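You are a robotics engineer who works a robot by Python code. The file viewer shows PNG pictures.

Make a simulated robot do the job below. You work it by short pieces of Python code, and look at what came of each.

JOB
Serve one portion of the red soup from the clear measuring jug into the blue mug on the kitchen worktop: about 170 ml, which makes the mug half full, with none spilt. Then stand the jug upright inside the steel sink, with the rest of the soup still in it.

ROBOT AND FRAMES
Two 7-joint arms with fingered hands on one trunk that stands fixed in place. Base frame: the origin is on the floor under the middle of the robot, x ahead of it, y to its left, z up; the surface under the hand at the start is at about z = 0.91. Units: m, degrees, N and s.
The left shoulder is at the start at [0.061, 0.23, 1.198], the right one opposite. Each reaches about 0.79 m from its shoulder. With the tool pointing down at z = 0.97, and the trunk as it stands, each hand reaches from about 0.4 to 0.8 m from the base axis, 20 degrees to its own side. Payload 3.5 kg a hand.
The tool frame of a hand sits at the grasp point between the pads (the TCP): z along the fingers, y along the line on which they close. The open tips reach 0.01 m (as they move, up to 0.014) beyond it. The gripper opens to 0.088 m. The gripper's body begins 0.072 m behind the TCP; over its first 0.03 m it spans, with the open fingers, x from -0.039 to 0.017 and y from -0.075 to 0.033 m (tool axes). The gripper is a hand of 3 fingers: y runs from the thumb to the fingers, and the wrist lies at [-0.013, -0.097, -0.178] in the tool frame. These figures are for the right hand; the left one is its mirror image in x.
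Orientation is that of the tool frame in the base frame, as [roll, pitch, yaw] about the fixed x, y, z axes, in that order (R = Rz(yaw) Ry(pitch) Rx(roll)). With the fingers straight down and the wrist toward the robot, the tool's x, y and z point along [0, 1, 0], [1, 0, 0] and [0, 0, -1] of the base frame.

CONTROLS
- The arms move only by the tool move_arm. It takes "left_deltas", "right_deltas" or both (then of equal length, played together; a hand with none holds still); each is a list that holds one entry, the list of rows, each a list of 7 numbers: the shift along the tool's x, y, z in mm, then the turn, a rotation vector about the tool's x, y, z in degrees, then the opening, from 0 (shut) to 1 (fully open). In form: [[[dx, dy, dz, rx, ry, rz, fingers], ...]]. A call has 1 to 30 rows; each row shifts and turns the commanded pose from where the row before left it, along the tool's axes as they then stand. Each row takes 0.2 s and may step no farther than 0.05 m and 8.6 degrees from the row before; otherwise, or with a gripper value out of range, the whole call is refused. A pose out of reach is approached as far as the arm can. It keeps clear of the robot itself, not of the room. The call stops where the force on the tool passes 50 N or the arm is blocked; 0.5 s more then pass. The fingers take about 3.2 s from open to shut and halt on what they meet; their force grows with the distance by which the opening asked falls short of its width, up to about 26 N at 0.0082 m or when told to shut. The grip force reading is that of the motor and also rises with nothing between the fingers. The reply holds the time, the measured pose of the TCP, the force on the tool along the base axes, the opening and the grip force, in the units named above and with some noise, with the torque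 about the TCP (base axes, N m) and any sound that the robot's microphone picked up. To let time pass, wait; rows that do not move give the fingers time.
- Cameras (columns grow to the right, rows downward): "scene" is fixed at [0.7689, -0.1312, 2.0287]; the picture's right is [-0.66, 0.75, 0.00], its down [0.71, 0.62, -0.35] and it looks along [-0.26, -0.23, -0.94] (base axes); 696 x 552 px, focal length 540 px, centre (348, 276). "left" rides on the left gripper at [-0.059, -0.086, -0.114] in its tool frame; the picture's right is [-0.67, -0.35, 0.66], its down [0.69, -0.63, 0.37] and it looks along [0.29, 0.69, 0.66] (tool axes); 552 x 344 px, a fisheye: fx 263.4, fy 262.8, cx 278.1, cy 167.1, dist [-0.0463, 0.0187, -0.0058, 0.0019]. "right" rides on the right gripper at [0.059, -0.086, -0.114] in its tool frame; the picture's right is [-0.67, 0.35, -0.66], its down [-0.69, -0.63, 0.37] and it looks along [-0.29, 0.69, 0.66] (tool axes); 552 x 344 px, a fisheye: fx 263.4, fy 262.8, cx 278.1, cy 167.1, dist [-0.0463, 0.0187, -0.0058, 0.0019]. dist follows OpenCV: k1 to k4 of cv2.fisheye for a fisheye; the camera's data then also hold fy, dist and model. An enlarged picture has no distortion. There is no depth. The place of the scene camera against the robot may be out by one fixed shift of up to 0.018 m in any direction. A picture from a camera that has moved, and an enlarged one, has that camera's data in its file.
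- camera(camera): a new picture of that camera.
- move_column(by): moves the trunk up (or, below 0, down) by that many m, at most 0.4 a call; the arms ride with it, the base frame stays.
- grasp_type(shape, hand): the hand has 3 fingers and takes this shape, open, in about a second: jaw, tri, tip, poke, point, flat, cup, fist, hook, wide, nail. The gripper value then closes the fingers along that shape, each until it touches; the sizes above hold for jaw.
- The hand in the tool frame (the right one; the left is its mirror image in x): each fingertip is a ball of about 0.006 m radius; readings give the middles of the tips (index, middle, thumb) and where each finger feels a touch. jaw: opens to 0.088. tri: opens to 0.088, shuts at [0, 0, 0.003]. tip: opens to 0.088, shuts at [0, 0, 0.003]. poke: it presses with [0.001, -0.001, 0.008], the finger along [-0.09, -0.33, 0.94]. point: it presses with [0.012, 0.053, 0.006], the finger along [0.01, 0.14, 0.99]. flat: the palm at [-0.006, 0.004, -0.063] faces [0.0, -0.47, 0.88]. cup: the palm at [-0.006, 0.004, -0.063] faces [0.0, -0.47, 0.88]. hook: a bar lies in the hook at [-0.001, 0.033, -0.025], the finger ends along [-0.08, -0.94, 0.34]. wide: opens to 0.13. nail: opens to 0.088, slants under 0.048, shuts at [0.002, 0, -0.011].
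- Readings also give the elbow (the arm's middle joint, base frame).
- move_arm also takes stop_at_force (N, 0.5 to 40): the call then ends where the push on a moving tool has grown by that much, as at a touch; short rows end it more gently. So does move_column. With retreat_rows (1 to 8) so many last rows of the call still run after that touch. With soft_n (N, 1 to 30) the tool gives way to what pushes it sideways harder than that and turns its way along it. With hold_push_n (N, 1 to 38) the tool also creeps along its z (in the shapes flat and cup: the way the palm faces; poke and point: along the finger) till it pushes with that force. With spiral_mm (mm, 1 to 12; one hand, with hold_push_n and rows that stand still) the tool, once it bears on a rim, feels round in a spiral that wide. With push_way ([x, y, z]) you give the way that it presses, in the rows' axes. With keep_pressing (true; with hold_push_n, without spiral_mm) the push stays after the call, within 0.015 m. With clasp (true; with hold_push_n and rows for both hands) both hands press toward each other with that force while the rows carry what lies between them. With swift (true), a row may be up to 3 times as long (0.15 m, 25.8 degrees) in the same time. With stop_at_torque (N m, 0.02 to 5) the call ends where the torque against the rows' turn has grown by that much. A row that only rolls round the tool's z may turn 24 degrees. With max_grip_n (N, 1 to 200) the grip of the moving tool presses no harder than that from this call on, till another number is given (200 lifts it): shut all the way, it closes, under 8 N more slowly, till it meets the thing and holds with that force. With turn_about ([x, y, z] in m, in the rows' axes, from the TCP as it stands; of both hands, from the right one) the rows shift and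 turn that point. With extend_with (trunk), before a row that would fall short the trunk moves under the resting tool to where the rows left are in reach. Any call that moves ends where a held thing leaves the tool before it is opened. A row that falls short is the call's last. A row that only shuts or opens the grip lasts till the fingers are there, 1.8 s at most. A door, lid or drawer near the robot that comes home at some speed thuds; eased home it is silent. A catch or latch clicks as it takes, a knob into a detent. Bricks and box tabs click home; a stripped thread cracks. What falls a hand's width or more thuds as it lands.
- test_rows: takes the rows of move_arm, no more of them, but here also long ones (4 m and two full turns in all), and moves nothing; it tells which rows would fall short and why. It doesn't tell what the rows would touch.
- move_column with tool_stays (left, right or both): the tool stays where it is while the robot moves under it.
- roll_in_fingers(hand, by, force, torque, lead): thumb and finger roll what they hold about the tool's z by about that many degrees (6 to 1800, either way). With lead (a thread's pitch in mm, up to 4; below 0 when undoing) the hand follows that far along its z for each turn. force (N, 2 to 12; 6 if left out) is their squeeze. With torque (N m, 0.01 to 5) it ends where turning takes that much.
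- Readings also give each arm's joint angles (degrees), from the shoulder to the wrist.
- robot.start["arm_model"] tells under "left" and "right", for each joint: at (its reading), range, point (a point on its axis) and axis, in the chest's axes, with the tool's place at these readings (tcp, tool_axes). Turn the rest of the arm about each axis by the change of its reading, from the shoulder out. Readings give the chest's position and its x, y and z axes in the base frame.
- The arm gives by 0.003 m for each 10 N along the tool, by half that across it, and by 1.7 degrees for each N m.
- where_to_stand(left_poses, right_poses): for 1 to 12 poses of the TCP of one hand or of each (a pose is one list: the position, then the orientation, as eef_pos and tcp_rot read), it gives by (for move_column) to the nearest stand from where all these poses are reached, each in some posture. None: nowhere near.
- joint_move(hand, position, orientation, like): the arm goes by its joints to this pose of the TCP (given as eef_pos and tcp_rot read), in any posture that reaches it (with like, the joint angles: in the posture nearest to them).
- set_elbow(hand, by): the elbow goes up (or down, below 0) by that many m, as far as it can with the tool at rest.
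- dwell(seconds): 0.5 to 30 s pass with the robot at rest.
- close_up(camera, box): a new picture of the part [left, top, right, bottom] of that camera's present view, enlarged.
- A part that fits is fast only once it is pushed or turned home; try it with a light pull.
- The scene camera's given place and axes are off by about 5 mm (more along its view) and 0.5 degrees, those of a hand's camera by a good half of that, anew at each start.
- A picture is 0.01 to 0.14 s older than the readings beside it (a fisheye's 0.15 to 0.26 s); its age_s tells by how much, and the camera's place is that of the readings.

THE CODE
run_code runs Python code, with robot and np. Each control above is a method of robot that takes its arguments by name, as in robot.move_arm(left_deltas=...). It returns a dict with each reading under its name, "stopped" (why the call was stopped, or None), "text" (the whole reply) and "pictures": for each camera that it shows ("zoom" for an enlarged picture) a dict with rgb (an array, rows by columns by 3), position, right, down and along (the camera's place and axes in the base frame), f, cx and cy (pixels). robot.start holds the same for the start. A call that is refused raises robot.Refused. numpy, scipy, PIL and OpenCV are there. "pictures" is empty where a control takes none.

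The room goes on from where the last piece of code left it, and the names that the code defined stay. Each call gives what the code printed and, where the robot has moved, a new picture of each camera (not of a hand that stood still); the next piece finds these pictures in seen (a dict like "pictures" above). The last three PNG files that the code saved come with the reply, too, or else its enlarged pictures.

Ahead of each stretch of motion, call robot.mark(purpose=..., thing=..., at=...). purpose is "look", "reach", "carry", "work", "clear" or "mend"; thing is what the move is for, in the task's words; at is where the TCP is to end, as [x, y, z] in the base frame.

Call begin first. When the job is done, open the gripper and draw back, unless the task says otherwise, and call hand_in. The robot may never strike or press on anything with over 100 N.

Request:
begin()

```text
The code runs in /workdir/runs/start0.
time_s: 0.0
left_eef_pos: [0.4051, -0.0119, 1.3156]
left_tcp_rot: [-179.9, 0.0, 89.9]
left_ft_force: [-0.2, -0.3, 0.2]
left_wrist_torque: [0.0, 0.0, -0.01]
left_finger_gap: 0.0872
left_grip_force: 0.0
left_shape: jaw
left_fingertips: [[-0.0049, 0.0491, 0.0016], [0.0092, 0.0502, 0.0023], [-0.0003, -0.0498, 0.0008]]
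left_joint angles: [143.8, 45.7, -79.8, 92.5, -113.6, 113.2, -138.6]
left_elbow: [0.2456, 0.2756, 1.4316]
right_eef_pos: [0.3117, -0.4674, 1.2988]
right_tcp_rot: [-179.9, 0.0, 89.9]
right_ft_force: [-0.3, 0.4, -0.1]
right_wrist_torque: [-0.01, 0.03, 0.02]
right_finger_gap: 0.0877
right_grip_force: 0.2
right_shape: jaw
right_fingertips: [[0.0054, 0.0498, 0.0019], [-0.0091, 0.05, 0.0029], [0.0001, -0.0499, 0.0009]]
right_joint angles: [136.5, 21.6, 78.5, 104.8, 22.2, 146.5, 22.1]
right_elbow: [0.2867, -0.2131, 1.3958]
trunk travel left (down, up): [-0.245, 0.209]
chest position: [0.008, -0.0006, 1.1696]
chest axes: [[0.9929, -0.0001, -0.119], [0.0002, 1.0, 0.0008], [0.119, -0.0008, 0.9929]]
at 0 s; pictures: scene, right, left
```

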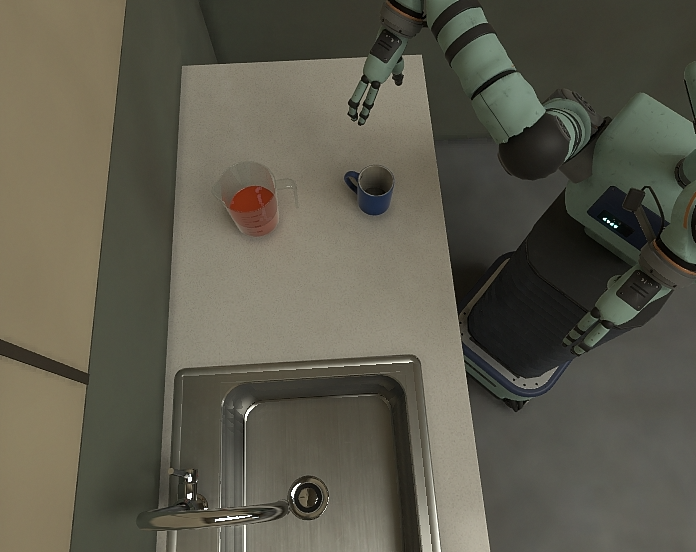

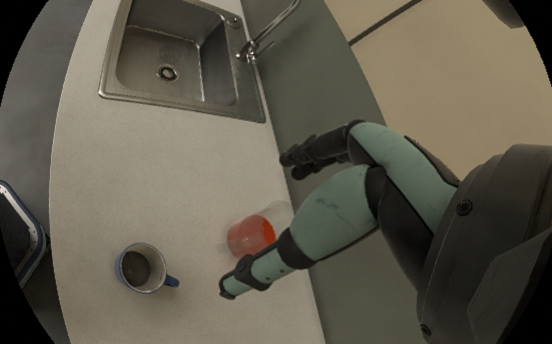

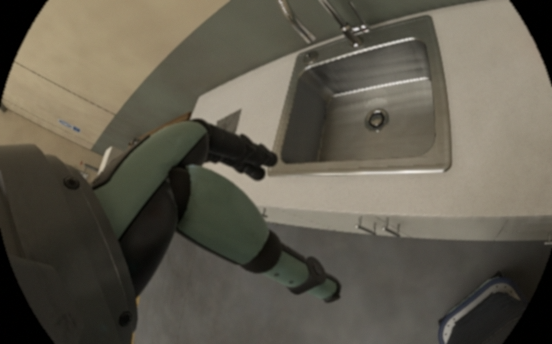

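```python
import numpy as np, cv2, json
from PIL import Image
print(robot.start.keys())
for k,v in robot.start['pictures'].items():
    print(k,{a:(b if a!='rgb' else b.shape) for a,b in v.items()})
print(json.dumps(robot.start['arm_model'],default=str))
z1=robot.close_up(camera='scene',box=[200,145,320,255])
z2=robot.close_up(camera='scene',box=[325,145,415,230])
for z in (z1,z2):
    print({a:(b if a!='rgb' else b.shape) for a,b in z['pictures']['zoom'].items()})
print(z1['text'])
```

```text
dict_keys(['stopped', 'text', 'time_s', 'left_eef_pos', 'left_tcp_rot', 'left_ft_force', 'left_wrist_torque', 'left_finger_gap', 'left_grip_force', 'left_shape', 'left_fingertips', 'left_joint angles', 'left_elbow', 'right_eef_pos', 'right_tcp_rot', 'right_ft_force', 'right_wrist_torque', 'right_finger_gap', 'right_grip_force', 'right_shape', 'right_fingertips', 'right_joint angles', 'right_elbow', 'trunk travel left (down, up)', 'chest position', 'chest axes', 'pictures', 'arm_model'])
scene {'position': array([ 0.7689, -0.1312,  2.0287]), 'right': array([-0.6573,  0.7536,  0.    ]), 'down': array([ 0.7071,  0.6167, -0.3459]), 'along': array([-0.2607, -0.2274, -0.9383]), 'f': 540.2, 'cx': 348.0, 'cy': 276.0, 'age_s': 0.047, 'rgb': (552, 696, 3)}
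right {'position': array([ 0.2253, -0.4079,  1.4136]), 'right': array([ 0.3482, -0.6694,  0.6563]), 'down': array([-0.6298, -0.6855, -0.3652]), 'along': array([ 0.6944, -0.2862, -0.6603]), 'f': 263.4, 'cx': 278.1, 'cy': 167.1, 'fy': 262.8, 'dist': array([-0.0463,  0.0187, -0.0058,  0.0019]), 'model': 'fisheye', 'age_s': 0.194, 'rgb': (344, 552, 3)}
left {'position': array([ 0.3197, -0.0707,  1.4315]), 'right': array([-0.3498, -0.6698, -0.655 ]), 'down': array([-0.6314,  0.6851, -0.3634]), 'along': array([ 0.6921,  0.2864, -0.6625]), 'f': 263.4, 'cx': 278.1, 'cy': 167.1, 'fy': 262.8, 'dist': array([-0.0463,  0.0187, -0.0058,  0.0019]), 'model': 'fisheye', 'age_s': 0.186, 'rgb': (344, 552, 3)}
{"left": {"at": [143.75, 45.72, -79.83, 92.47, -113.63, 113.17, -138.64], "range": [[-66.0, 170.0], [-23.0, 147.0], [-147.0, 147.0], [2.0, 144.0], [-164.0, 164.0], [-164.0, 164.0], [-172.0, 172.0]], "point": [[0.0369, 0.1739, 0.0008], [0.0486, 0.2307, 0.0352], [0.0954, 0.2531, 0.1092], [0.2084, 0.2773, 0.2878], [0.2338, 0.1937, 0.3274], [0.2556, 0.0034, 0.3609], [0.2938, 0.0034, 0.3212]], "axis": [[0.0007, -0.9556, -0.2948], [-0.8079, -0.1742, 0.563], [-0.5174, -0.2475, -0.8191], [0.845, 0.0033, -0.5348], [-0.1126, 0.9787, -0.1719], [0.0651, 0.6514, 0.756], [-0.6935, 0.0009, 0.7205]], "slides": [false, false, false, false, false, false, false], "tcp": [0.3732, -0.0095, 0.196], "tool_axes": [[-0.0006, 1.0, -0.0018], [0.9928, 0.0008, 0.1202], [0.1202, -0.0018, -0.9928]]}, "right": {"at": [136.55, 21.57, 78.54, 104.81, 22.19, 146.53, 22.1], "range": [[-66.0, 170.0], [-23.0, 147.0], [-147.0, 147.0], [2.0, 144.0], [-164.0, 164.0], [-164.0, 164.0], [-172.0, 172.0]], "point": [[0.0369, -0.1721, 0.0011], [0.0505, -0.2293, 0.034], [0.1123, -0.2165, 0.0986], [0.2508, -0.213, 0.2601], [0.2351,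 -0.2994, 0.2986], [0.1641, -0.4773, 0.3321], [0.2023, -0.4774, 0.2925]], "axis": [[-0.0008, -0.9551, 0.2963], [0.7276, -0.2038, -0.6551], [0.684, 0.1414, 0.7157], [0.7025, -0.3922, -0.5939], [-0.365, -0.9149, 0.1724], [0.5805, -0.8033, -0.133], [0.6936, -0.0022, -0.7204]], "slides": [false, false, false, false, false, false, false], "tcp": [0.2817, -0.465, 0.1672], "tool_axes": [[0.0013, 1.0, -0.0018], [0.9927, -0.0011, 0.1203], [0.1203, -0.0019, -0.9927]]}}
{'position': array([ 0.7689, -0.1312,  2.0287]), 'right': array([-0.6573,  0.7536,  0.    ]), 'down': array([ 0.7071,  0.6167, -0.3459]), 'along': array([-0.2607, -0.2274, -0.9383]), 'f': 2710.6, 'cx': 789.6, 'cy': 657.4, 'age_s': 0.047, 'rgb': (552, 696, 3)}
{'position': array([ 0.7689, -0.1312,  2.0287]), 'right': array([-0.6573,  0.7536,  0.    ]), 'down': array([ 0.7071,  0.6167, -0.3459]), 'along': array([-0.2607, -0.2274, -0.9383]), 'f': 3507.8, 'cx': 205.1, 'cy': 850.7, 'age_s': 0.047, 'rgb': (552, 696, 3)}
5.02 times; it has an f, cx and cy of its own
at 0 s; pictures: 002_zoom.png, 003_zoom.png
```

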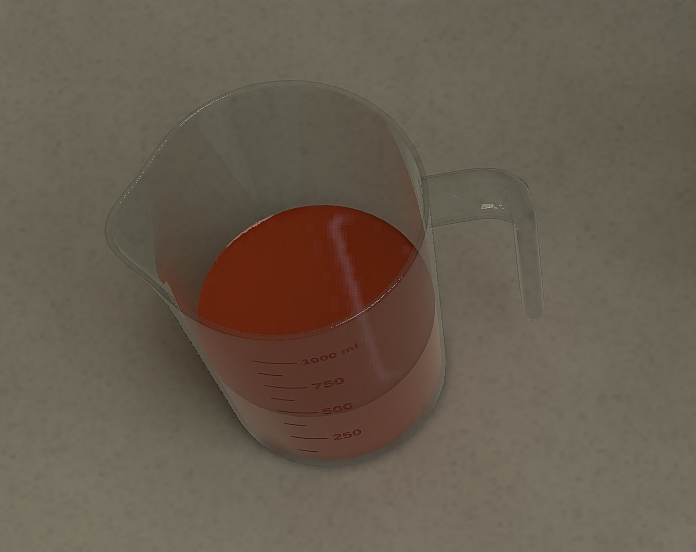

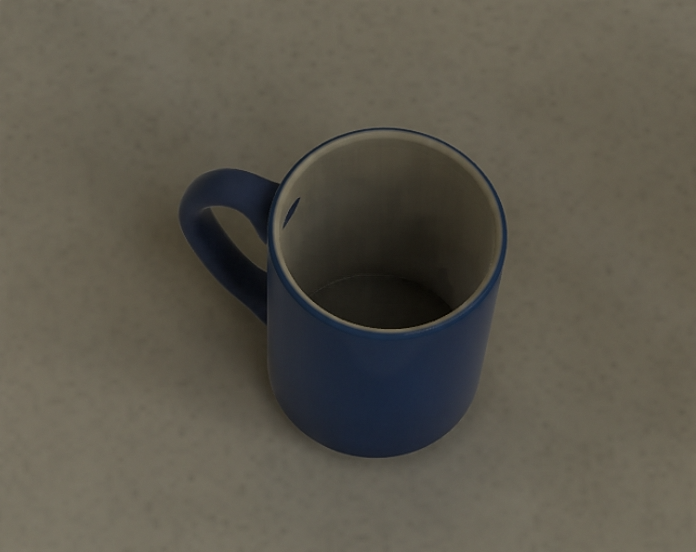

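```python
from scipy.spatial.transform import Rotation as Rot
from scipy.optimize import least_squares
def ray(p,u,v):
    x=(u-p['cx'])/p['f']; y=(v-p['cy'])/p.get('fy',p['f'])
    if p.get('model')=='fisheye':
        td=np.hypot(x,y); k=p['dist']; t=td
        for _ in range(20):
            t=td/(1+k[0]*t**2+k[1]*t**4+k[2]*t**6+k[3]*t**8)
        d=np.array([x/td*np.sin(t),y/td*np.sin(t),np.cos(t)])
    else: d=np.array([x,y,1.])
    d=d[0]*np.array(p['right'])+d[1]*np.array(p['down'])+d[2]*np.array(p['along'])
    return np.array(p['position']),d/np.linalg.norm(d)
def onz(p,u,v,z):
    o,d=ray(p,u,v); return o+d*(z-o[2])/d[2]
def proj(p,P):
    P=np.atleast_2d(P)-np.array(p['position'])
    x=P@np.array(p['right']);y=P@np.array(p['down']);z=P@np.array(p['along'])
    if p.get('model')=='fisheye':
        r=np.hypot(x,y); t=np.arctan2(r,z);k=p['dist']
        td=t*(1+k[0]*t**2+k[1]*t**4+k[2]*t**6+k[3]*t**8)
        return np.c_[p['cx']+p['f']*td*x/r,p['cy']+p['fy']*td*y/r]
    return np.c_[p['cx']+p['f']*x/z,p['cy']+p.get('fy',p['f'])*y/z]
def tri(*obs):
    A=np.zeros((3,3));b=np.zeros(3);rs=[]
    for p,u,v in obs:
        o,d=ray(p,u,v);M=np.eye(3)-np.outer(d,d);A+=M;b+=M@o;rs.append((o,M))
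    X=np.linalg.solve(A,b)
    return X,[float(np.linalg.norm(M@(X-o))) for o,M in rs]
S0=robot.start['pictures']
ZJ=z1['pictures']['zoom'];ZM=z2['pictures']['zoom']
RJ=robot.close_up(camera='right',box=[205,185,315,275])['pictures']['zoom']
RM=robot.close_up(camera='right',box=[100,230,195,305])['pictures']['zoom']
RS=robot.close_up(camera='right',box=[85,0,305,135])['pictures']['zoom']
for p in (RJ,RM,RS): print({a:(b if a!='rgb' else b.shape) for a,b in p.items()})
```

```text
{'position': array([ 0.2253, -0.4079,  1.4136]), 'right': array([ 0.3482, -0.6694,  0.6563]), 'down': array([-0.6298, -0.6855, -0.3652]), 'along': array([ 0.6944, -0.2862, -0.6603]), 'f': 1206.6, 'cx': 369.5, 'cy': -39.0, 'age_s': 0.194, 'rgb': (552, 552, 3)}
{'position': array([ 0.2253, -0.4079,  1.4136]), 'right': array([ 0.3482, -0.6694,  0.6563]), 'down': array([-0.6298, -0.6855, -0.3652]), 'along': array([ 0.6944, -0.2862, -0.6603]), 'f': 892.7, 'cx': 851.3, 'cy': -168.4, 'age_s': 0.194, 'rgb': (552, 552, 3)}
{'position': array([ 0.2253, -0.4079,  1.4136]), 'right': array([ 0.3482, -0.6694,  0.6563]), 'down': array([-0.6298, -0.6855, -0.3652]), 'along': array([ 0.6944, -0.2862, -0.6603]), 'f': 423.5, 'cx': 500.2, 'cy': 518.8, 'age_s': 0.194, 'rgb': (552, 552, 3)}
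at 0 s; pictures: 004_zoom.png, 005_zoom.png, 006_zoom.png
```

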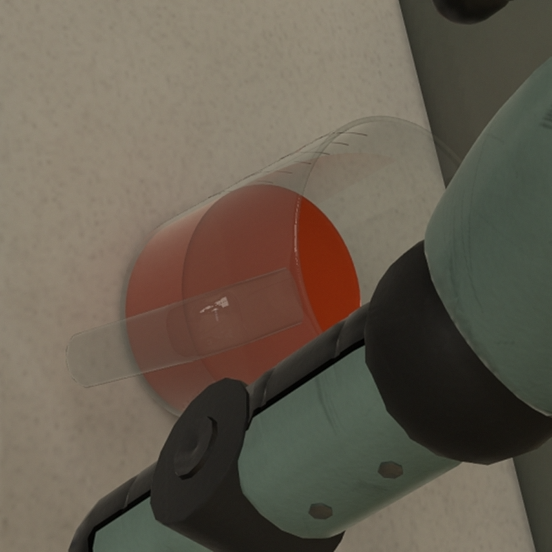

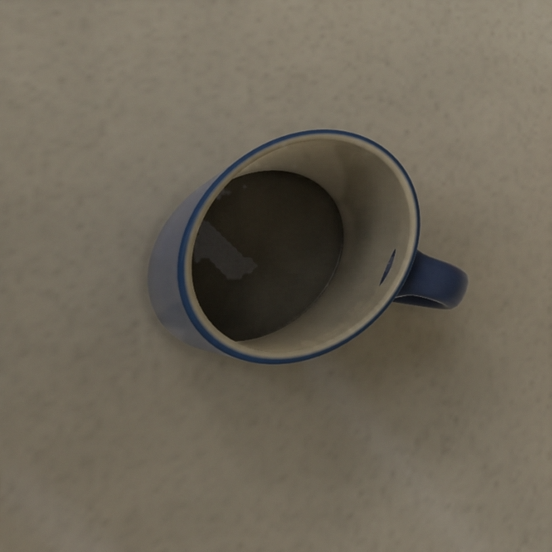

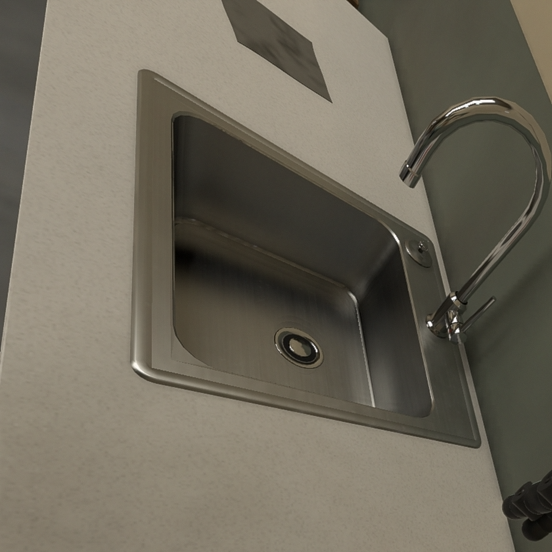

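```python
ZS=robot.close_up(camera='scene',box=[130,320,450,552])['pictures']['zoom']
LS=robot.close_up(camera='left',box=[265,0,470,190])['pictures']['zoom']
for p in (ZS,LS): print({a:(b if a!='rgb' else b.shape) for a,b in p.items()})
```

```text
{'position': array([ 0.7689, -0.1312,  2.0287]), 'right': array([-0.6573,  0.7536,  0.    ]), 'down': array([ 0.7071,  0.6167, -0.3459]), 'along': array([-0.2607, -0.2274, -0.9383]), 'f': 1174.8, 'cx': 474.1, 'cy': -48.3, 'age_s': 0.047, 'rgb': (552, 696, 3)}
{'position': array([ 0.3197, -0.0707,  1.4315]), 'right': array([-0.3498, -0.6698, -0.655 ]), 'down': array([-0.6314,  0.6851, -0.3634]), 'along': array([ 0.6921,  0.2864, -0.6625]), 'f': 449.5, 'cx': 26.4, 'cy': 480.3, 'age_s': 0.186, 'rgb': (552, 552, 3)}
at 0 s; pictures: 007_zoom.png, 008_zoom.png
```

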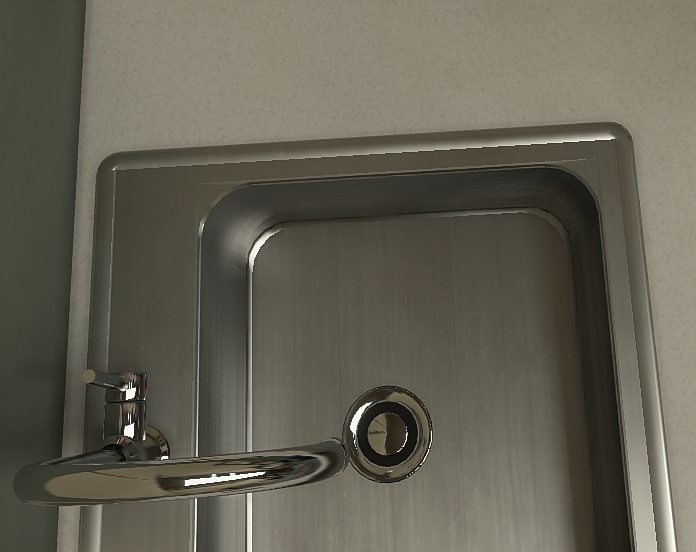

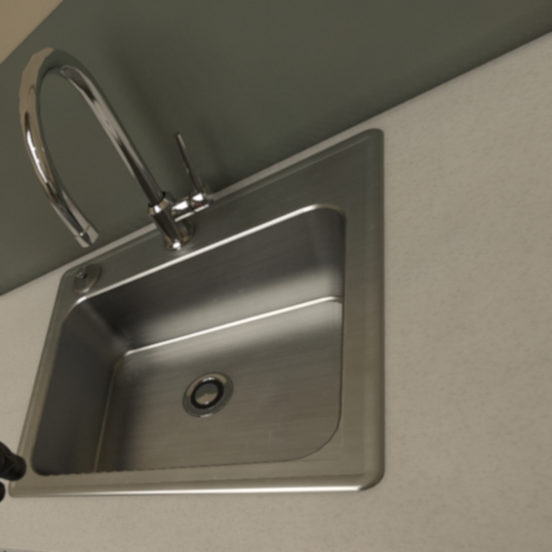

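```python
np.set_printoptions(precision=4,suppress=True,linewidth=150)
pts={'drain':[(ZS,388,434),(LS,208,395),(RS,299,347)],
'c_front':[(ZS,628,126),(LS,379,485),(RS,134,374)],
'c_back':[(ZS,101,157),(LS,381,130),(RS,480,447)],
'lever':[(ZS,88,376),(LS,177,134),(RS,494,299)],
'spout':[(ZS,338,455),(LS,89,241),(RS,407,181)]}
for k,o in pts.items():
    print(k,tri(*o),'hands only',tri(*o[1:]))
for nm,uv in dict(cfl=(422,55),cbl=(182,66),cfr=(490,551),cbr=(156,551)).items():
    print(nm,onz(S0['scene'],*uv,0.91))
for nm,uv in dict(a=(250,183),b=(550,167),c=(598,210),d=(631,540),e=(200,230),f=(195,540)).items():
    print('top',nm,onz(ZS,*uv,0.91))
```

```text
drain (array([ 0.8587, -0.162 ,  0.7467]), [0.004850619042287863, 0.0030808527202278524, 0.004579128165650238]) hands only (array([ 0.8485, -0.1609,  0.7571]), [0.0014225520091855689, 0.0014225520091855593])
c_front (array([ 0.4979, -0.172 ,  0.9196]), [0.0008624725781777848, 0.0007470724437778146, 0.00013841770196195617]) hands only (array([ 0.4984, -0.1714,  0.9187]), [2.6490283574495695e-05, 2.6490283574598755e-05])
c_back (array([ 0.8486, -0.5236,  0.913 ]), [0.008114804156875445, 0.003151570301343587, 0.005913107358923682]) hands only (array([ 0.8415, -0.5162,  0.9179]), [0.0008946960100986998, 0.0008946960100987988])
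lever (array([ 0.9591, -0.3537,  1.0683]), [0.005250208474160566, 0.002213576537477082, 0.003416263659306417]) hands only (array([ 0.958 , -0.3509,  1.0683]), [0.0010016291757064615, 0.00100162917570675])
spout (array([ 0.8695, -0.1712,  1.1173]), [0.0026956896535367783, 0.004170132764459238, 0.0020621952410284214]) hands only (array([ 0.8802, -0.169 ,  1.1122]), [0.0011309755850914625, 0.001130975585091642])
cfl [-0.1297 -0.6598  0.91  ]
cbl [ 0.3046 -1.1036  0.91  ]
cfr [0.6951 0.1545 0.91  ]
cbr [ 1.1031 -0.3132  0.91  ]
top a [ 0.7732 -0.4088  0.91  ]
top b [ 0.575  -0.2046  0.91  ]
top c [ 0.5764 -0.1448  0.91  ]
top d [0.7745 0.052  0.91  ]
top e [ 0.8349 -0.4132  0.91  ]
top f [ 1.0201 -0.2294  0.91  ]
at 0 s; pictures: none, as the robot has not moved
```

```python
def circfit(P):
    P=np.array(P)[:,:2]
    A=np.c_[2*P,np.ones(len(P))];s=np.linalg.lstsq(A,(P**2).sum(1),rcond=None)[0]
    r=np.sqrt(s[2]+s[0]**2+s[1]**2)
    return s[:2],round(r,4),round(np.std(np.linalg.norm(P-s[:2],axis=1)),5)
mug_s=[(385,127),(440,138),(487,178),(507,235),(497,283),(455,322),(392,336),(330,324),(285,287),(268,230),(280,183),(325,141)]
mug_r=[(325,129),(380,145),(412,185),(420,230),(405,283),(360,335),(280,364),(225,354),(188,320),(178,270),(195,205),(250,152)]
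for z in (0.99,1.0,1.005,1.01,1.015,1.02):
    print(z,circfit([onz(ZM,*uv,z) for uv in mug_s]),circfit([onz(RM,*uv,z) for uv in mug_r]))
mugb_s=[(272,392),(290,424),(325,448),(375,458),(425,447),(458,421),(474,392)]
for z in (0.905,0.91,0.915):
    print('base',z,circfit([onz(ZM,*uv,z) for uv in mugb_s]))
def enh(p,name,scale=2,box=None,gain=True):
    im=np.array(p['rgb']).astype(np.float32)
    if box: im=im[box[1]:box[3],box[0]:box[2]]
    if gain:
        lo,hi=np.percentile(im,[0.5,99.8]); im=np.clip((im-lo)/(hi-lo),0,1)*255
    im=cv2.resize(im,None,fx=scale,fy=scale,interpolation=cv2.INTER_CUBIC)
    Image.fromarray(np.clip(im,0,255).astype(np.uint8)).save(name)
enh(ZJ,'a.png',2,[50,50,600,500]); enh(RJ,'b.png',2,[30,80,500,450])
```

```text
0.99 (array([ 0.2719, -0.483 ]), np.float64(0.0406), np.float64(0.00042)) (array([ 0.2922, -0.4746]), np.float64(0.0411), np.float64(0.0003))
1.0 (array([ 0.2767, -0.4796]), np.float64(0.0402), np.float64(0.00041)) (array([ 0.2906, -0.4731]), np.float64(0.0401), np.float64(0.0003))
1.005 (array([ 0.2791, -0.4779]), np.float64(0.04), np.float64(0.00041)) (array([ 0.2898, -0.4723]), np.float64(0.0397), np.float64(0.00029))
1.01 (array([ 0.2814, -0.4762]), np.float64(0.0398), np.float64(0.00041)) (array([ 0.2891, -0.4715]), np.float64(0.0392), np.float64(0.00029))
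1.015 (array([ 0.2838, -0.4745]), np.float64(0.0396), np.float64(0.00041)) (array([ 0.2883, -0.4707]), np.float64(0.0387), np.float64(0.00029))
1.02 (array([ 0.2862, -0.4728]), np.float64(0.0394), np.float64(0.0004)) (array([ 0.2875, -0.4699]), np.float64(0.0382), np.float64(0.00028))
base 0.905 (array([ 0.2763, -0.4811]), np.float64(0.0381), np.float64(0.00018))
base 0.91 (array([ 0.2785, -0.4796]), np.float64(0.038), np.float64(0.00018))
base 0.915 (array([ 0.2807, -0.478 ]), np.float64(0.0378), np.float64(0.00018))
at 0 s; pictures: a.png, b.png
```

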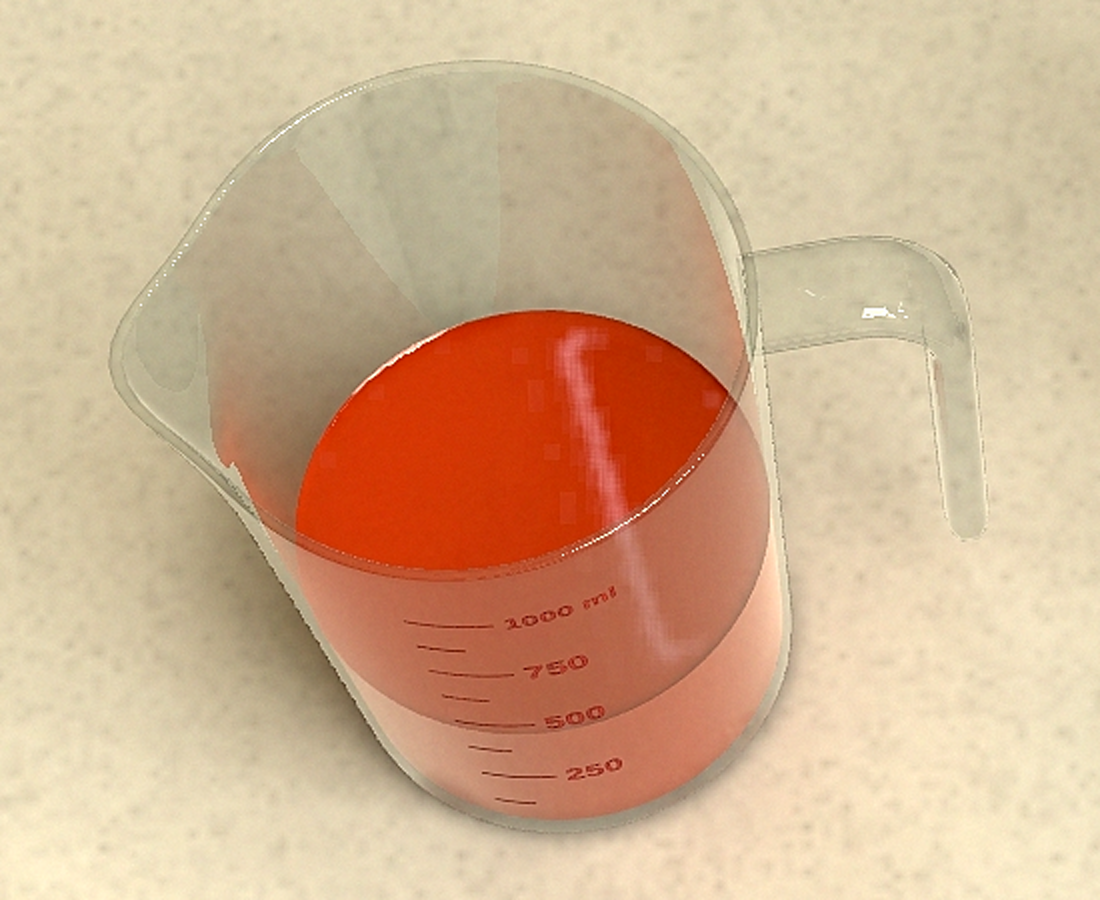

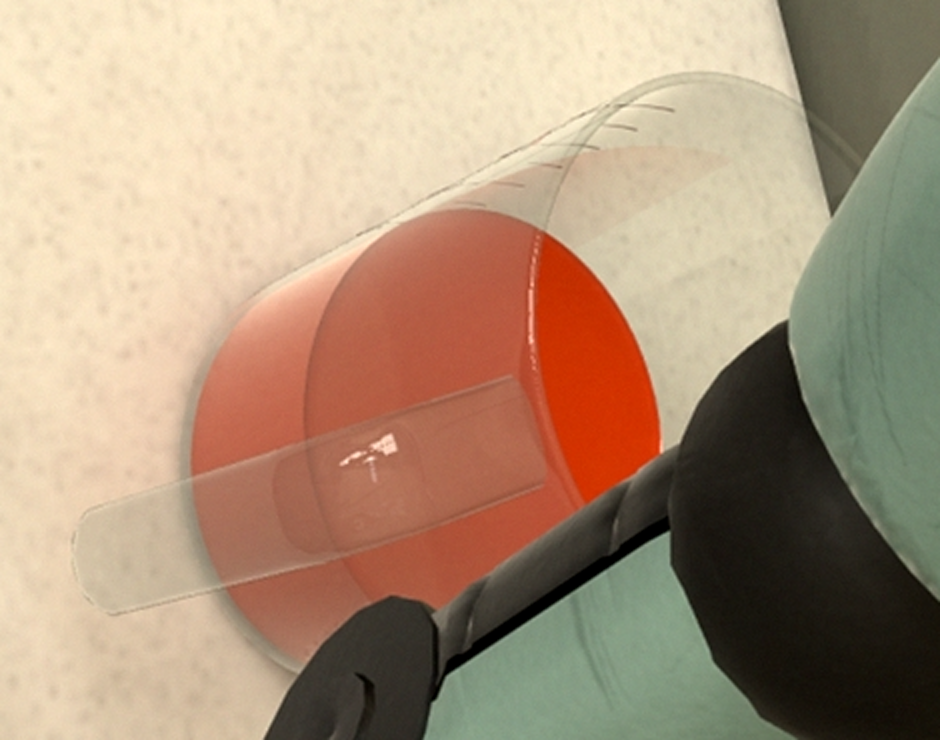

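```python
A=lambda L:[(50+(u-0.5)/2,50+(v-0.5)/2) for u,v in L]
B=lambda L:[(30+(u-0.5)/2,80+(v-0.5)/2) for u,v in L]
rim_s=A([(300,112),(380,73),(480,60),(580,77),(660,120),(720,185),(753,260),(752,360),(715,450),(640,520),(560,562),(450,581),(360,571),(300,547)])
base_s=A([(420,785),(480,820),(560,833),(640,820),(720,778),(770,715),(790,650)])
liq_s=A([(545,310),(640,328),(725,385),(768,480),(760,570),(710,650),(620,712),(520,734),(430,722),(360,685),(297,530),(310,460),(360,385),(440,333)])
liq_r=B([(460,209),(540,231),(610,295),(650,370),(661,440),(380,238),(325,305),(303,400),(315,490),(350,580)])
base_r=B([(250,296),(205,350),(186,420),(190,500),(222,600),(270,660)])
rim_r=B([(800,107),(760,82),(700,71),(640,86),(585,130),(550,190),(530,270),(527,350),(545,440),(575,505)])
for z in (0.905,0.91,0.915): print('base',z,circfit([onz(ZJ,*uv,z) for uv in base_s]),circfit([onz(RJ,*uv,z) for uv in base_r]))
for z in (0.965,0.97,0.975,0.98,0.985,0.99): print('liq',z,circfit([onz(ZJ,*uv,z) for uv in liq_s]),circfit([onz(RJ,*uv,z) for uv in liq_r]))
for z in (1.05,1.055,1.06,1.065,1.07,1.08): print('rim',z,circfit([onz(ZJ,*uv,z) for uv in rim_s]),circfit([onz(RJ,*uv,z) for uv in rim_r]))
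```

```text
base 0.905 (array([ 0.4863, -0.654 ]), np.float64(0.0502), np.float64(0.00023)) (array([ 0.5045, -0.6487]), np.float64(0.0541), np.float64(0.00055))
base 0.91 (array([ 0.4876, -0.6517]), np.float64(0.0499), np.float64(0.00023)) (array([ 0.5017, -0.6463]), np.float64(0.0536), np.float64(0.00054))
base 0.915 (array([ 0.4888, -0.6494]), np.float64(0.0497), np.float64(0.00023)) (array([ 0.499, -0.644]), np.float64(0.053), np.float64(0.00053))
liq 0.965 (array([ 0.4874, -0.6528]), np.float64(0.0521), np.float64(0.00046)) (array([ 0.4976, -0.6423]), np.float64(0.0514), np.float64(0.00038))
liq 0.97 (array([ 0.4887, -0.6503]), np.float64(0.0519), np.float64(0.00046)) (array([ 0.4945, -0.6397]), np.float64(0.0508), np.float64(0.00037))
liq 0.975 (array([ 0.4901, -0.6479]), np.float64(0.0516), np.float64(0.00046)) (array([ 0.4915, -0.6371]), np.float64(0.0503), np.float64(0.00037))
liq 0.98 (array([ 0.4914, -0.6454]), np.float64(0.0514), np.float64(0.00046)) (array([ 0.4885, -0.6345]), np.float64(0.0497), np.float64(0.00036))
liq 0.985 (array([ 0.4927, -0.643 ]), np.float64(0.0511), np.float64(0.00045)) (array([ 0.4854, -0.6319]), np.float64(0.0491), np.float64(0.00036))
liq 0.99 (array([ 0.494 , -0.6405]), np.float64(0.0509), np.float64(0.00045)) (array([ 0.4824, -0.6293]), np.float64(0.0485), np.float64(0.00035))
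rim 1.05 (array([ 0.4862, -0.6546]), np.float64(0.0606), np.float64(0.00042)) (array([ 0.5001, -0.6453]), np.float64(0.0602), np.float64(0.00038))
rim 1.055 (array([ 0.4876, -0.6519]), np.float64(0.0603), np.float64(0.00042)) (array([ 0.4964, -0.642 ]), np.float64(0.0593), np.float64(0.00038))
rim 1.06 (array([ 0.4891, -0.6493]), np.float64(0.06), np.float64(0.00042)) (array([ 0.4926, -0.6388]), np.float64(0.0585), np.float64(0.00037))
rim 1.065 (array([ 0.4905, -0.6466]), np.float64(0.0597), np.float64(0.00042)) (array([ 0.4888, -0.6355]), np.float64(0.0577), np.float64(0.00037))
rim 1.07 (array([ 0.4919, -0.6439]), np.float64(0.0594), np.float64(0.00041)) (array([ 0.485 , -0.6322]), np.float64(0.0569), np.float64(0.00036))
rim 1.08 (array([ 0.4948, -0.6386]), np.float64(0.0588), np.float64(0.00041)) (array([ 0.4775, -0.6257]), np.float64(0.0552), np.float64(0.00035))
at 0 s; pictures: none, as the robot has not moved
```

```python
def pose(r,h='right'):
    return np.array(r[h+'_eef_pos']),Rot.from_euler('xyz',r[h+'_tcp_rot'],degrees=True).as_matrix()
def overlay(p,P,name,scale=1.5,col=(0,255,255),r=2,gain=True,box=None):
    im=np.array(p['rgb']).astype(np.float32)
    o=np.zeros(2)
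    if box: im=im[box[1]:box[3],box[0]:box[2]]; o=np.array(box[:2])
    if gain:
        lo,hi=np.percentile(im,[0.5,99.8]); im=(np.clip((im-lo)/(hi-lo),0,1)**0.8)*255
    im=np.ascontiguousarray(np.clip(cv2.resize(im,None,fx=scale,fy=scale,interpolation=cv2.INTER_CUBIC),0,255).astype(np.uint8))
    for u,v in proj(p,P)-o:
        if abs(u)<5000 and abs(v)<5000: cv2.circle(im,(int(round(u*scale)),int(round(v*scale))),r,col,-1)
    Image.fromarray(im).save(name)
ZR=robot.close_up(camera='scene',box=[320,45,430,135])['pictures']['zoom']
ZL=robot.close_up(camera='scene',box=[545,280,655,370])['pictures']['zoom']
for p,h,n in ((ZR,'right','a.png'),(ZL,'left','b.png')):
    t,R=pose(robot.start,h); T=t+np.array(robot.start[h+'_fingertips'])@R.T
    print(T,proj(p,T)); overlay(p,T,n,1)
```

```text
[[ 0.3615 -0.4621  1.2968]
 [ 0.3617 -0.4766  1.2958]
 [ 0.2618 -0.4672  1.298 ]] [[252.7054 504.8974]
 [210.4368 477.0964]
 [479.1505 257.0523]]
[[ 0.4542 -0.0169  1.3139]
 [ 0.4553 -0.0028  1.3132]
 [ 0.3553 -0.0121  1.3149]] [[138.1475 409.5368]
 [188.6324 455.7769]
 [398.6278  98.6192]]
at 0 s; pictures: a.png, b.png
```

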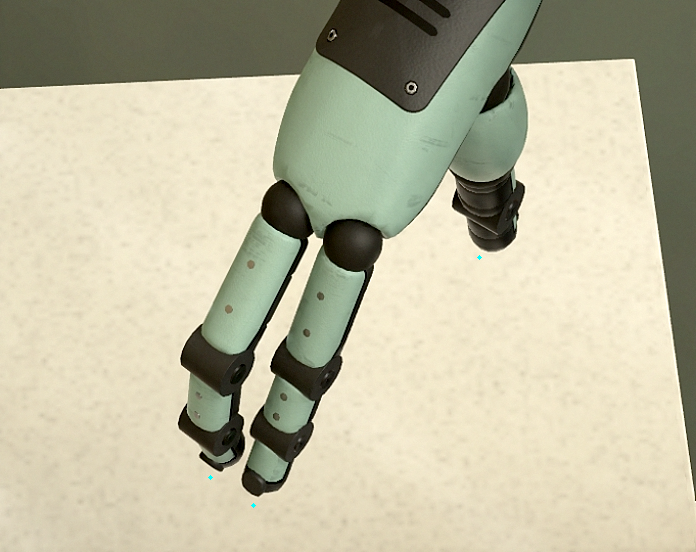

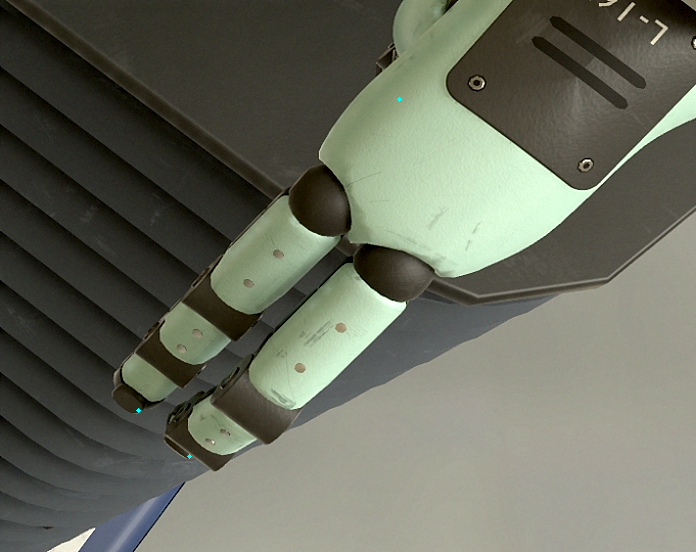

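```python
def adj(p,d):
    q=dict(p);Rm=Rot.from_rotvec(d[3:]).as_matrix()
    C=np.c_[p['right'],p['down'],p['along']]
    q['position']=np.array(p['position'])+C@d[:3]
    C2=C@Rm
    q['right'],q['down'],q['along']=C2.T
    return q
def cres(p,L,c,z,r): return [(np.linalg.norm(onz(p,*uv,z)[:2]-c)-r)/0.0006 for uv in L]
tR,RR=pose(robot.start,'right');tL,RL=pose(robot.start,'left')
TR=tR+np.array(robot.start['right_fingertips'])@RR.T;TL=tL+np.array(robot.start['left_fingertips'])@RL.T
def pres(p,X,uv,s):
    o,d=ray(p,*uv);return list(np.cross(X-o,d)/s)
def res(x):
    ds,dr,dl=x[:6],x[6:12],x[12:18]
    zt,mx,my,mz,mr,mrb,jx,jy,rb,zl,rl,zr,rr=x[18:31]
    r=list(ds[:3]/0.009)+list(ds[3:]/0.007)+list(dr[:3]/0.0025)+list(dr[3:]/0.004)+list(dl[:3]/0.0025)+list(dl[3:]/0.004)+[(zt-0.91)/0.004]
    m=np.array([mx,my]);j=np.array([jx,jy])
    r+=cres(adj(ZM,ds),mug_s,m,mz,mr)+cres(adj(RM,dr),mug_r,m,mz,mr)+cres(adj(ZM,ds),mugb_s,m,zt+0.002,mrb)
    a,b=adj(ZJ,ds),adj(RJ,dr)
    r+=cres(a,base_s,j,zt+0.001,rb)+cres(b,base_r,j,zt+0.001,rb)+cres(a,liq_s,j,zl,rl)+cres(b,liq_r,j,zl,rl)+cres(a,rim_s,j,zr,rr)+cres(b,rim_r,j,zr,rr)
    for i,(k,o) in enumerate(pts.items()):
        X=x[31+3*i:34+3*i]
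        for (p,u,v),d in zip(o,(ds,dl,dr)): r+=pres(adj(p,d),X,(u,v),0.006 if k=='spout' else 0.003)
    for X,uv in zip(TR,[(264,476),(222,450),(493,229)]): r+=pres(adj(ZR,ds),X,uv,0.0015)
    for X,uv in zip(TL,[(137,386),(190,432)]): r+=pres(adj(ZL,ds),X,uv,0.0015)
    return np.array(r)
x0=np.r_[np.zeros(18),0.91,0.29,-0.472,1.005,0.04,0.038,0.495,-0.642,0.051,0.97,0.051,1.057,0.06,np.concatenate([tri(*o)[0] for o in pts.values()])]
sol=least_squares(res,x0,x_scale=0.01);x=sol.x
sd=np.sqrt(np.diag(np.linalg.inv(sol.jac.T@sol.jac)))
print(sol.cost,len(sol.fun));print(x[:18].reshape(3,6));print(x[18:31]);print(sd[18:31]);print(x[31:].reshape(-1,3))
DS,DR,DL=x[:6],x[6:12],x[12:18]
a,b=adj(ZJ,DS),adj(RJ,DR);J=x[24:26];zr=x[29]
def pol(P): return (round(np.hypot(*(P[:2]-J)),4),round(np.degrees(np.arctan2(P[1]-J[1],P[0]-J[0])),1),round(P[2],4))
print('spout',pol(onz(a,*A([(108,362)])[0],zr)))
for nm,s_,r_ in (('root near',(762,352),(513,376)),('root far',(750,254),(545,484)),('end',(968,535),(90,508))):
    X,e=tri((a,*A([s_])[0]),(b,*B([r_])[0]));print(nm,X,pol(X),e)
```

```text
31.534903346644956 171
[[-0.0033  0.0053  0.0005 -0.0027  0.0027 -0.0082]
 [ 0.0002  0.0005 -0.0024 -0.0041  0.0012 -0.0008]
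 [-0.0008  0.0006  0.0006 -0.0009 -0.0024  0.0006]]
[ 0.9109  0.2873 -0.4737  1.0045  0.0398  0.038   0.4961 -0.6461  0.0515  0.9633  0.0519  1.0526  0.06  ]
[0.0028 0.0014 0.0013 0.0025 0.0002 0.0005 0.0013 0.0018 0.0005 0.0026 0.0002 0.0023 0.0003]
[[ 0.8649 -0.1583  0.7374]
 [ 0.5009 -0.1692  0.9115]
 [ 0.8556 -0.5239  0.9049]
 [ 0.9657 -0.352   1.0636]
 [ 0.8752 -0.1683  1.1137]]
spout (np.float64(0.0719), np.float64(-40.0), np.float64(1.0526))
root near [ 0.4587 -0.6002  1.0445] (np.float64(0.0592), np.float64(129.2), np.float64(1.0445)) [0.0012735442427482687, 0.0012735442427479747]
root far [ 0.4446 -0.6163  1.0464] (np.float64(0.0594), np.float64(149.9), np.float64(1.0464)) [0.000592679470858902, 0.0005926794708589366]
end [ 0.4302 -0.5782  0.9469] (np.float64(0.0945), np.float64(134.2), np.float64(0.9469)) [0.0008948424326196959, 0.0008948424326194098]
at 0 s; pictures: none, as the robot has not moved
```

```python
def oncone(p,u,v,J,z0,r0,sl):
    o,d=ray(p,u,v)
    ts=np.linspace(0.05,1.6,31001);P=o+ts[:,None]*d
    f=np.hypot(P[:,0]-J[0],P[:,1]-J[1])-(r0+sl*(P[:,2]-z0))
    i=np.argmax(f<0);return P[i]
for ml,uv in {1000:(450,626),875:(445,650),750:(470,675),625:(467,699),500:(495,725),375:(490,749),250:(520,776),125:(516,801),'liq':(500,734)}.items():
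    print(ml,pol(oncone(a,*A([uv])[0],J,0.9633,0.054,0.055)))
for nm,uv in dict(outer_top=(968,300),outer_low=(987,520),inner_top=(930,370),inner_low=(947,520)).items():
    o,d=ray(a,*A([uv])[0]);n=np.array([np.cos(np.radians(49.7)),np.sin(np.radians(49.7)),0])
    for off in (-0.01,0.01):
        t=(off-(o-np.r_[J,0])@n)/(d@n);print(nm,off,pol(o+t*d))
AM=robot.start['arm_model']['right']
CP=np.array(robot.start['chest position']);CA=np.array(robot.start['chest axes']).T
AT=np.array(AM['at']);PT=np.array(AM['point']);AX=np.array(AM['axis']);RG=np.array(AM['range'])
def fk(q,cp=CP,ca=CA):
    R=np.eye(3);t=np.zeros(3);P=[]
    for i in range(7):
        P.append(R@PT[i]+t)
        Ri=Rot.from_rotvec(AX[i]*np.radians(q[i]-AT[i])).as_matrix()
        t=t+R@(PT[i]-Ri@PT[i]);R=R@Ri
    return cp+ca@(R@np.array(AM['tcp'])+t),ca@R@np.array(AM['tool_axes']).T,cp+np.array(P)@ca.T
print(fk(AT))
def eul(R): return list(np.round(Rot.from_matrix(R).as_euler('xyz',degrees=True),3))
def Rside(psi,pitch=0,roll=0):
    s,c=np.sin(np.radians(psi)),np.cos(np.radians(psi))
    R=np.c_[[0,0,1],[s,-c,0],[c,s,0]]
    return R@Rot.from_euler('z',roll,degrees=True).as_matrix()@Rot.from_euler('y',-pitch,degrees=True).as_matrix()
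ea=np.array([0.7117,0.7025,0]);eb=np.array([0.7025,-0.7117,0]);ez=np.array([0,0,1.])
def P6(p,R): return [float(v) for v in list(p)+eul(R)]
print(robot.where_to_stand(right_poses=[P6(np.r_[J,0.98],Rside(50,2))])['text'])
for (aa,bb,psi) in ((0.38,0.8,-17),(0.56,0.62,70),(0.48,0.72,28),(0.38,0.62,28)):
    print(aa,bb,psi,robot.where_to_stand(right_poses=[P6(aa*ea+bb*eb+0.82*ez,Rside(psi,5))])['text'])
```

```text
1000 (np.float64(0.0575), np.float64(38.3), np.float64(1.0276))
875 (np.float64(0.0568), np.float64(34.9), np.float64(1.0144))
750 (np.float64(0.0561), np.float64(37.9), np.float64(1.0018))
625 (np.float64(0.0554), np.float64(34.6), np.float64(0.988))
500 (np.float64(0.0546), np.float64(38.4), np.float64(0.9743))
375 (np.float64(0.0538), np.float64(34.5), np.float64(0.9598))
250 (np.float64(0.053), np.float64(38.8), np.float64(0.9449))
125 (np.float64(0.0521), np.float64(34.9), np.float64(0.9291))
liq (np.float64(0.0543), np.float64(38.6), np.float64(0.9692))
outer_top -0.01 (np.float64(0.1019), np.float64(145.3), np.float64(1.017))
outer_top 0.01 (np.float64(0.1026), np.float64(134.1), np.float64(1.0516))
outer_low -0.01 (np.float64(0.098), np.float64(145.6), np.float64(0.9179))
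outer_low 0.01 (np.float64(0.0988), np.float64(133.9), np.float64(0.9559))
inner_top -0.01 (np.float64(0.0914), np.float64(146.0), np.float64(0.9895))
inner_top 0.01 (np.float64(0.0925), np.float64(133.5), np.float64(1.0251))
inner_low -0.01 (np.float64(0.0891), np.float64(146.1), np.float64(0.9204))
inner_low 0.01 (np.float64(0.0902), np.float64(133.3), np.float64(0.9583))
(array([ 0.3075, -0.4658,  1.3017]), array([[ 0.0013,  1.    ,  0.0013],
       [ 1.    , -0.0013, -0.0011],
       [-0.0011,  0.0013, -1.    ]]), array([[ 0.0447, -0.1727,  1.1662],
       [ 0.0621, -0.2299,  1.1972],
       [ 0.1312, -0.2172,  1.254 ],
       [ 0.2879, -0.2138,  1.3978],
       [ 0.2769, -0.3003,  1.4379],
       [ 0.2104, -0.4782,  1.4794],
       [ 0.2436, -0.4783,  1.4356]]))
by: -0.2
0.38 0.8 -17 by: -0.2
0.56 0.62 70 by: -0.2
0.48 0.72 28 by: -0.2
0.38 0.62 28 by: -0.2
at 0 s; pictures: scene
```

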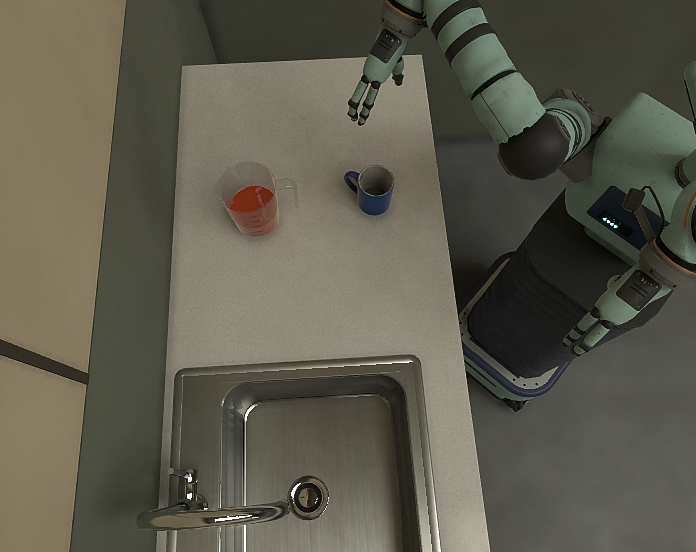

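```python
import time
W=np.array([-0.013,-0.097,-0.178])
t0=time.time()
R=Rside(28,5)
for z in (1.2,1.0,0.85,0.7):
    out=[]
    for xx in (0.45,0.5,0.55,0.6,0.65,0.7,0.75,0.8):
        r=robot.where_to_stand(right_poses=[P6(np.array([xx,-0.23,z])-R@W,R)]);out.append((xx,r['text'][:14]))
        if 'None' in r['text'] or 'no' in r['text'].lower(): break
    print(z,out,time.time()-t0)
```

```text
1.2 [(0.45, 'by: 0.0'), (0.5, 'by: 0.0'), (0.55, 'by: -0.1'), (0.6, 'by: -0.1'), (0.65, 'by: -0.2'), (0.7, 'by: None')] 0.8688983917236328
1.0 [(0.45, 'by: 0.0'), (0.5, 'by: -0.1'), (0.55, 'by: -0.1'), (0.6, 'by: -0.2'), (0.65, 'by: -0.2'), (0.7, 'by: -0.2'), (0.75, 'by: None')] 1.8225665092468262
0.85 [(0.45, 'by: -0.1'), (0.5, 'by: -0.1'), (0.55, 'by: -0.2'), (0.6, 'by: -0.2'), (0.65, 'by: -0.2'), (0.7, 'by: -0.2'), (0.75, 'by: None')] 3.024320602416992
0.7 [(0.45, 'by: -0.2'), (0.5, 'by: -0.2'), (0.55, 'by: -0.2'), (0.6, 'by: -0.2'), (0.65, 'by: -0.2'), (0.7, 'by: None')] 3.9890942573547363
at 0 s; pictures: scene
```

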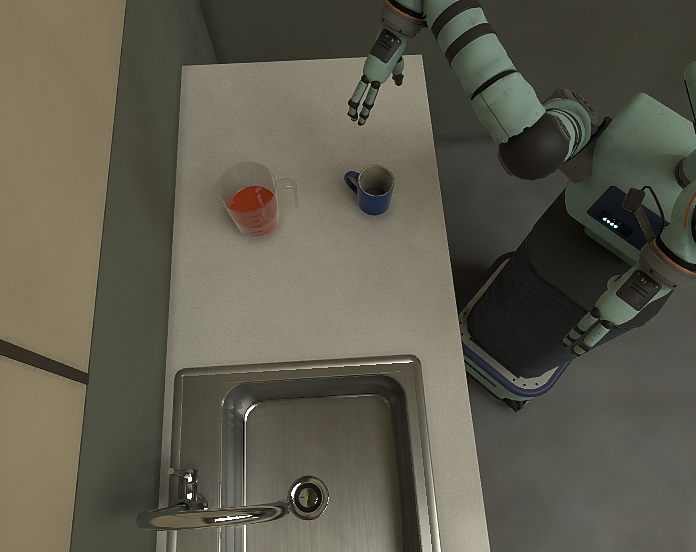

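```python
RH=robot.close_up(camera='right',box=[200,90,480,330])['pictures']['zoom']
overlay(RH,TR,'a.png',2)
ZW=robot.close_up(camera='scene',box=[330,0,520,140])['pictures']['zoom']
overlay(adj(ZW,DS),fk(AT)[2],'b.png',1.5)
```

```text
at 0 s; pictures: a.png, b.png
```

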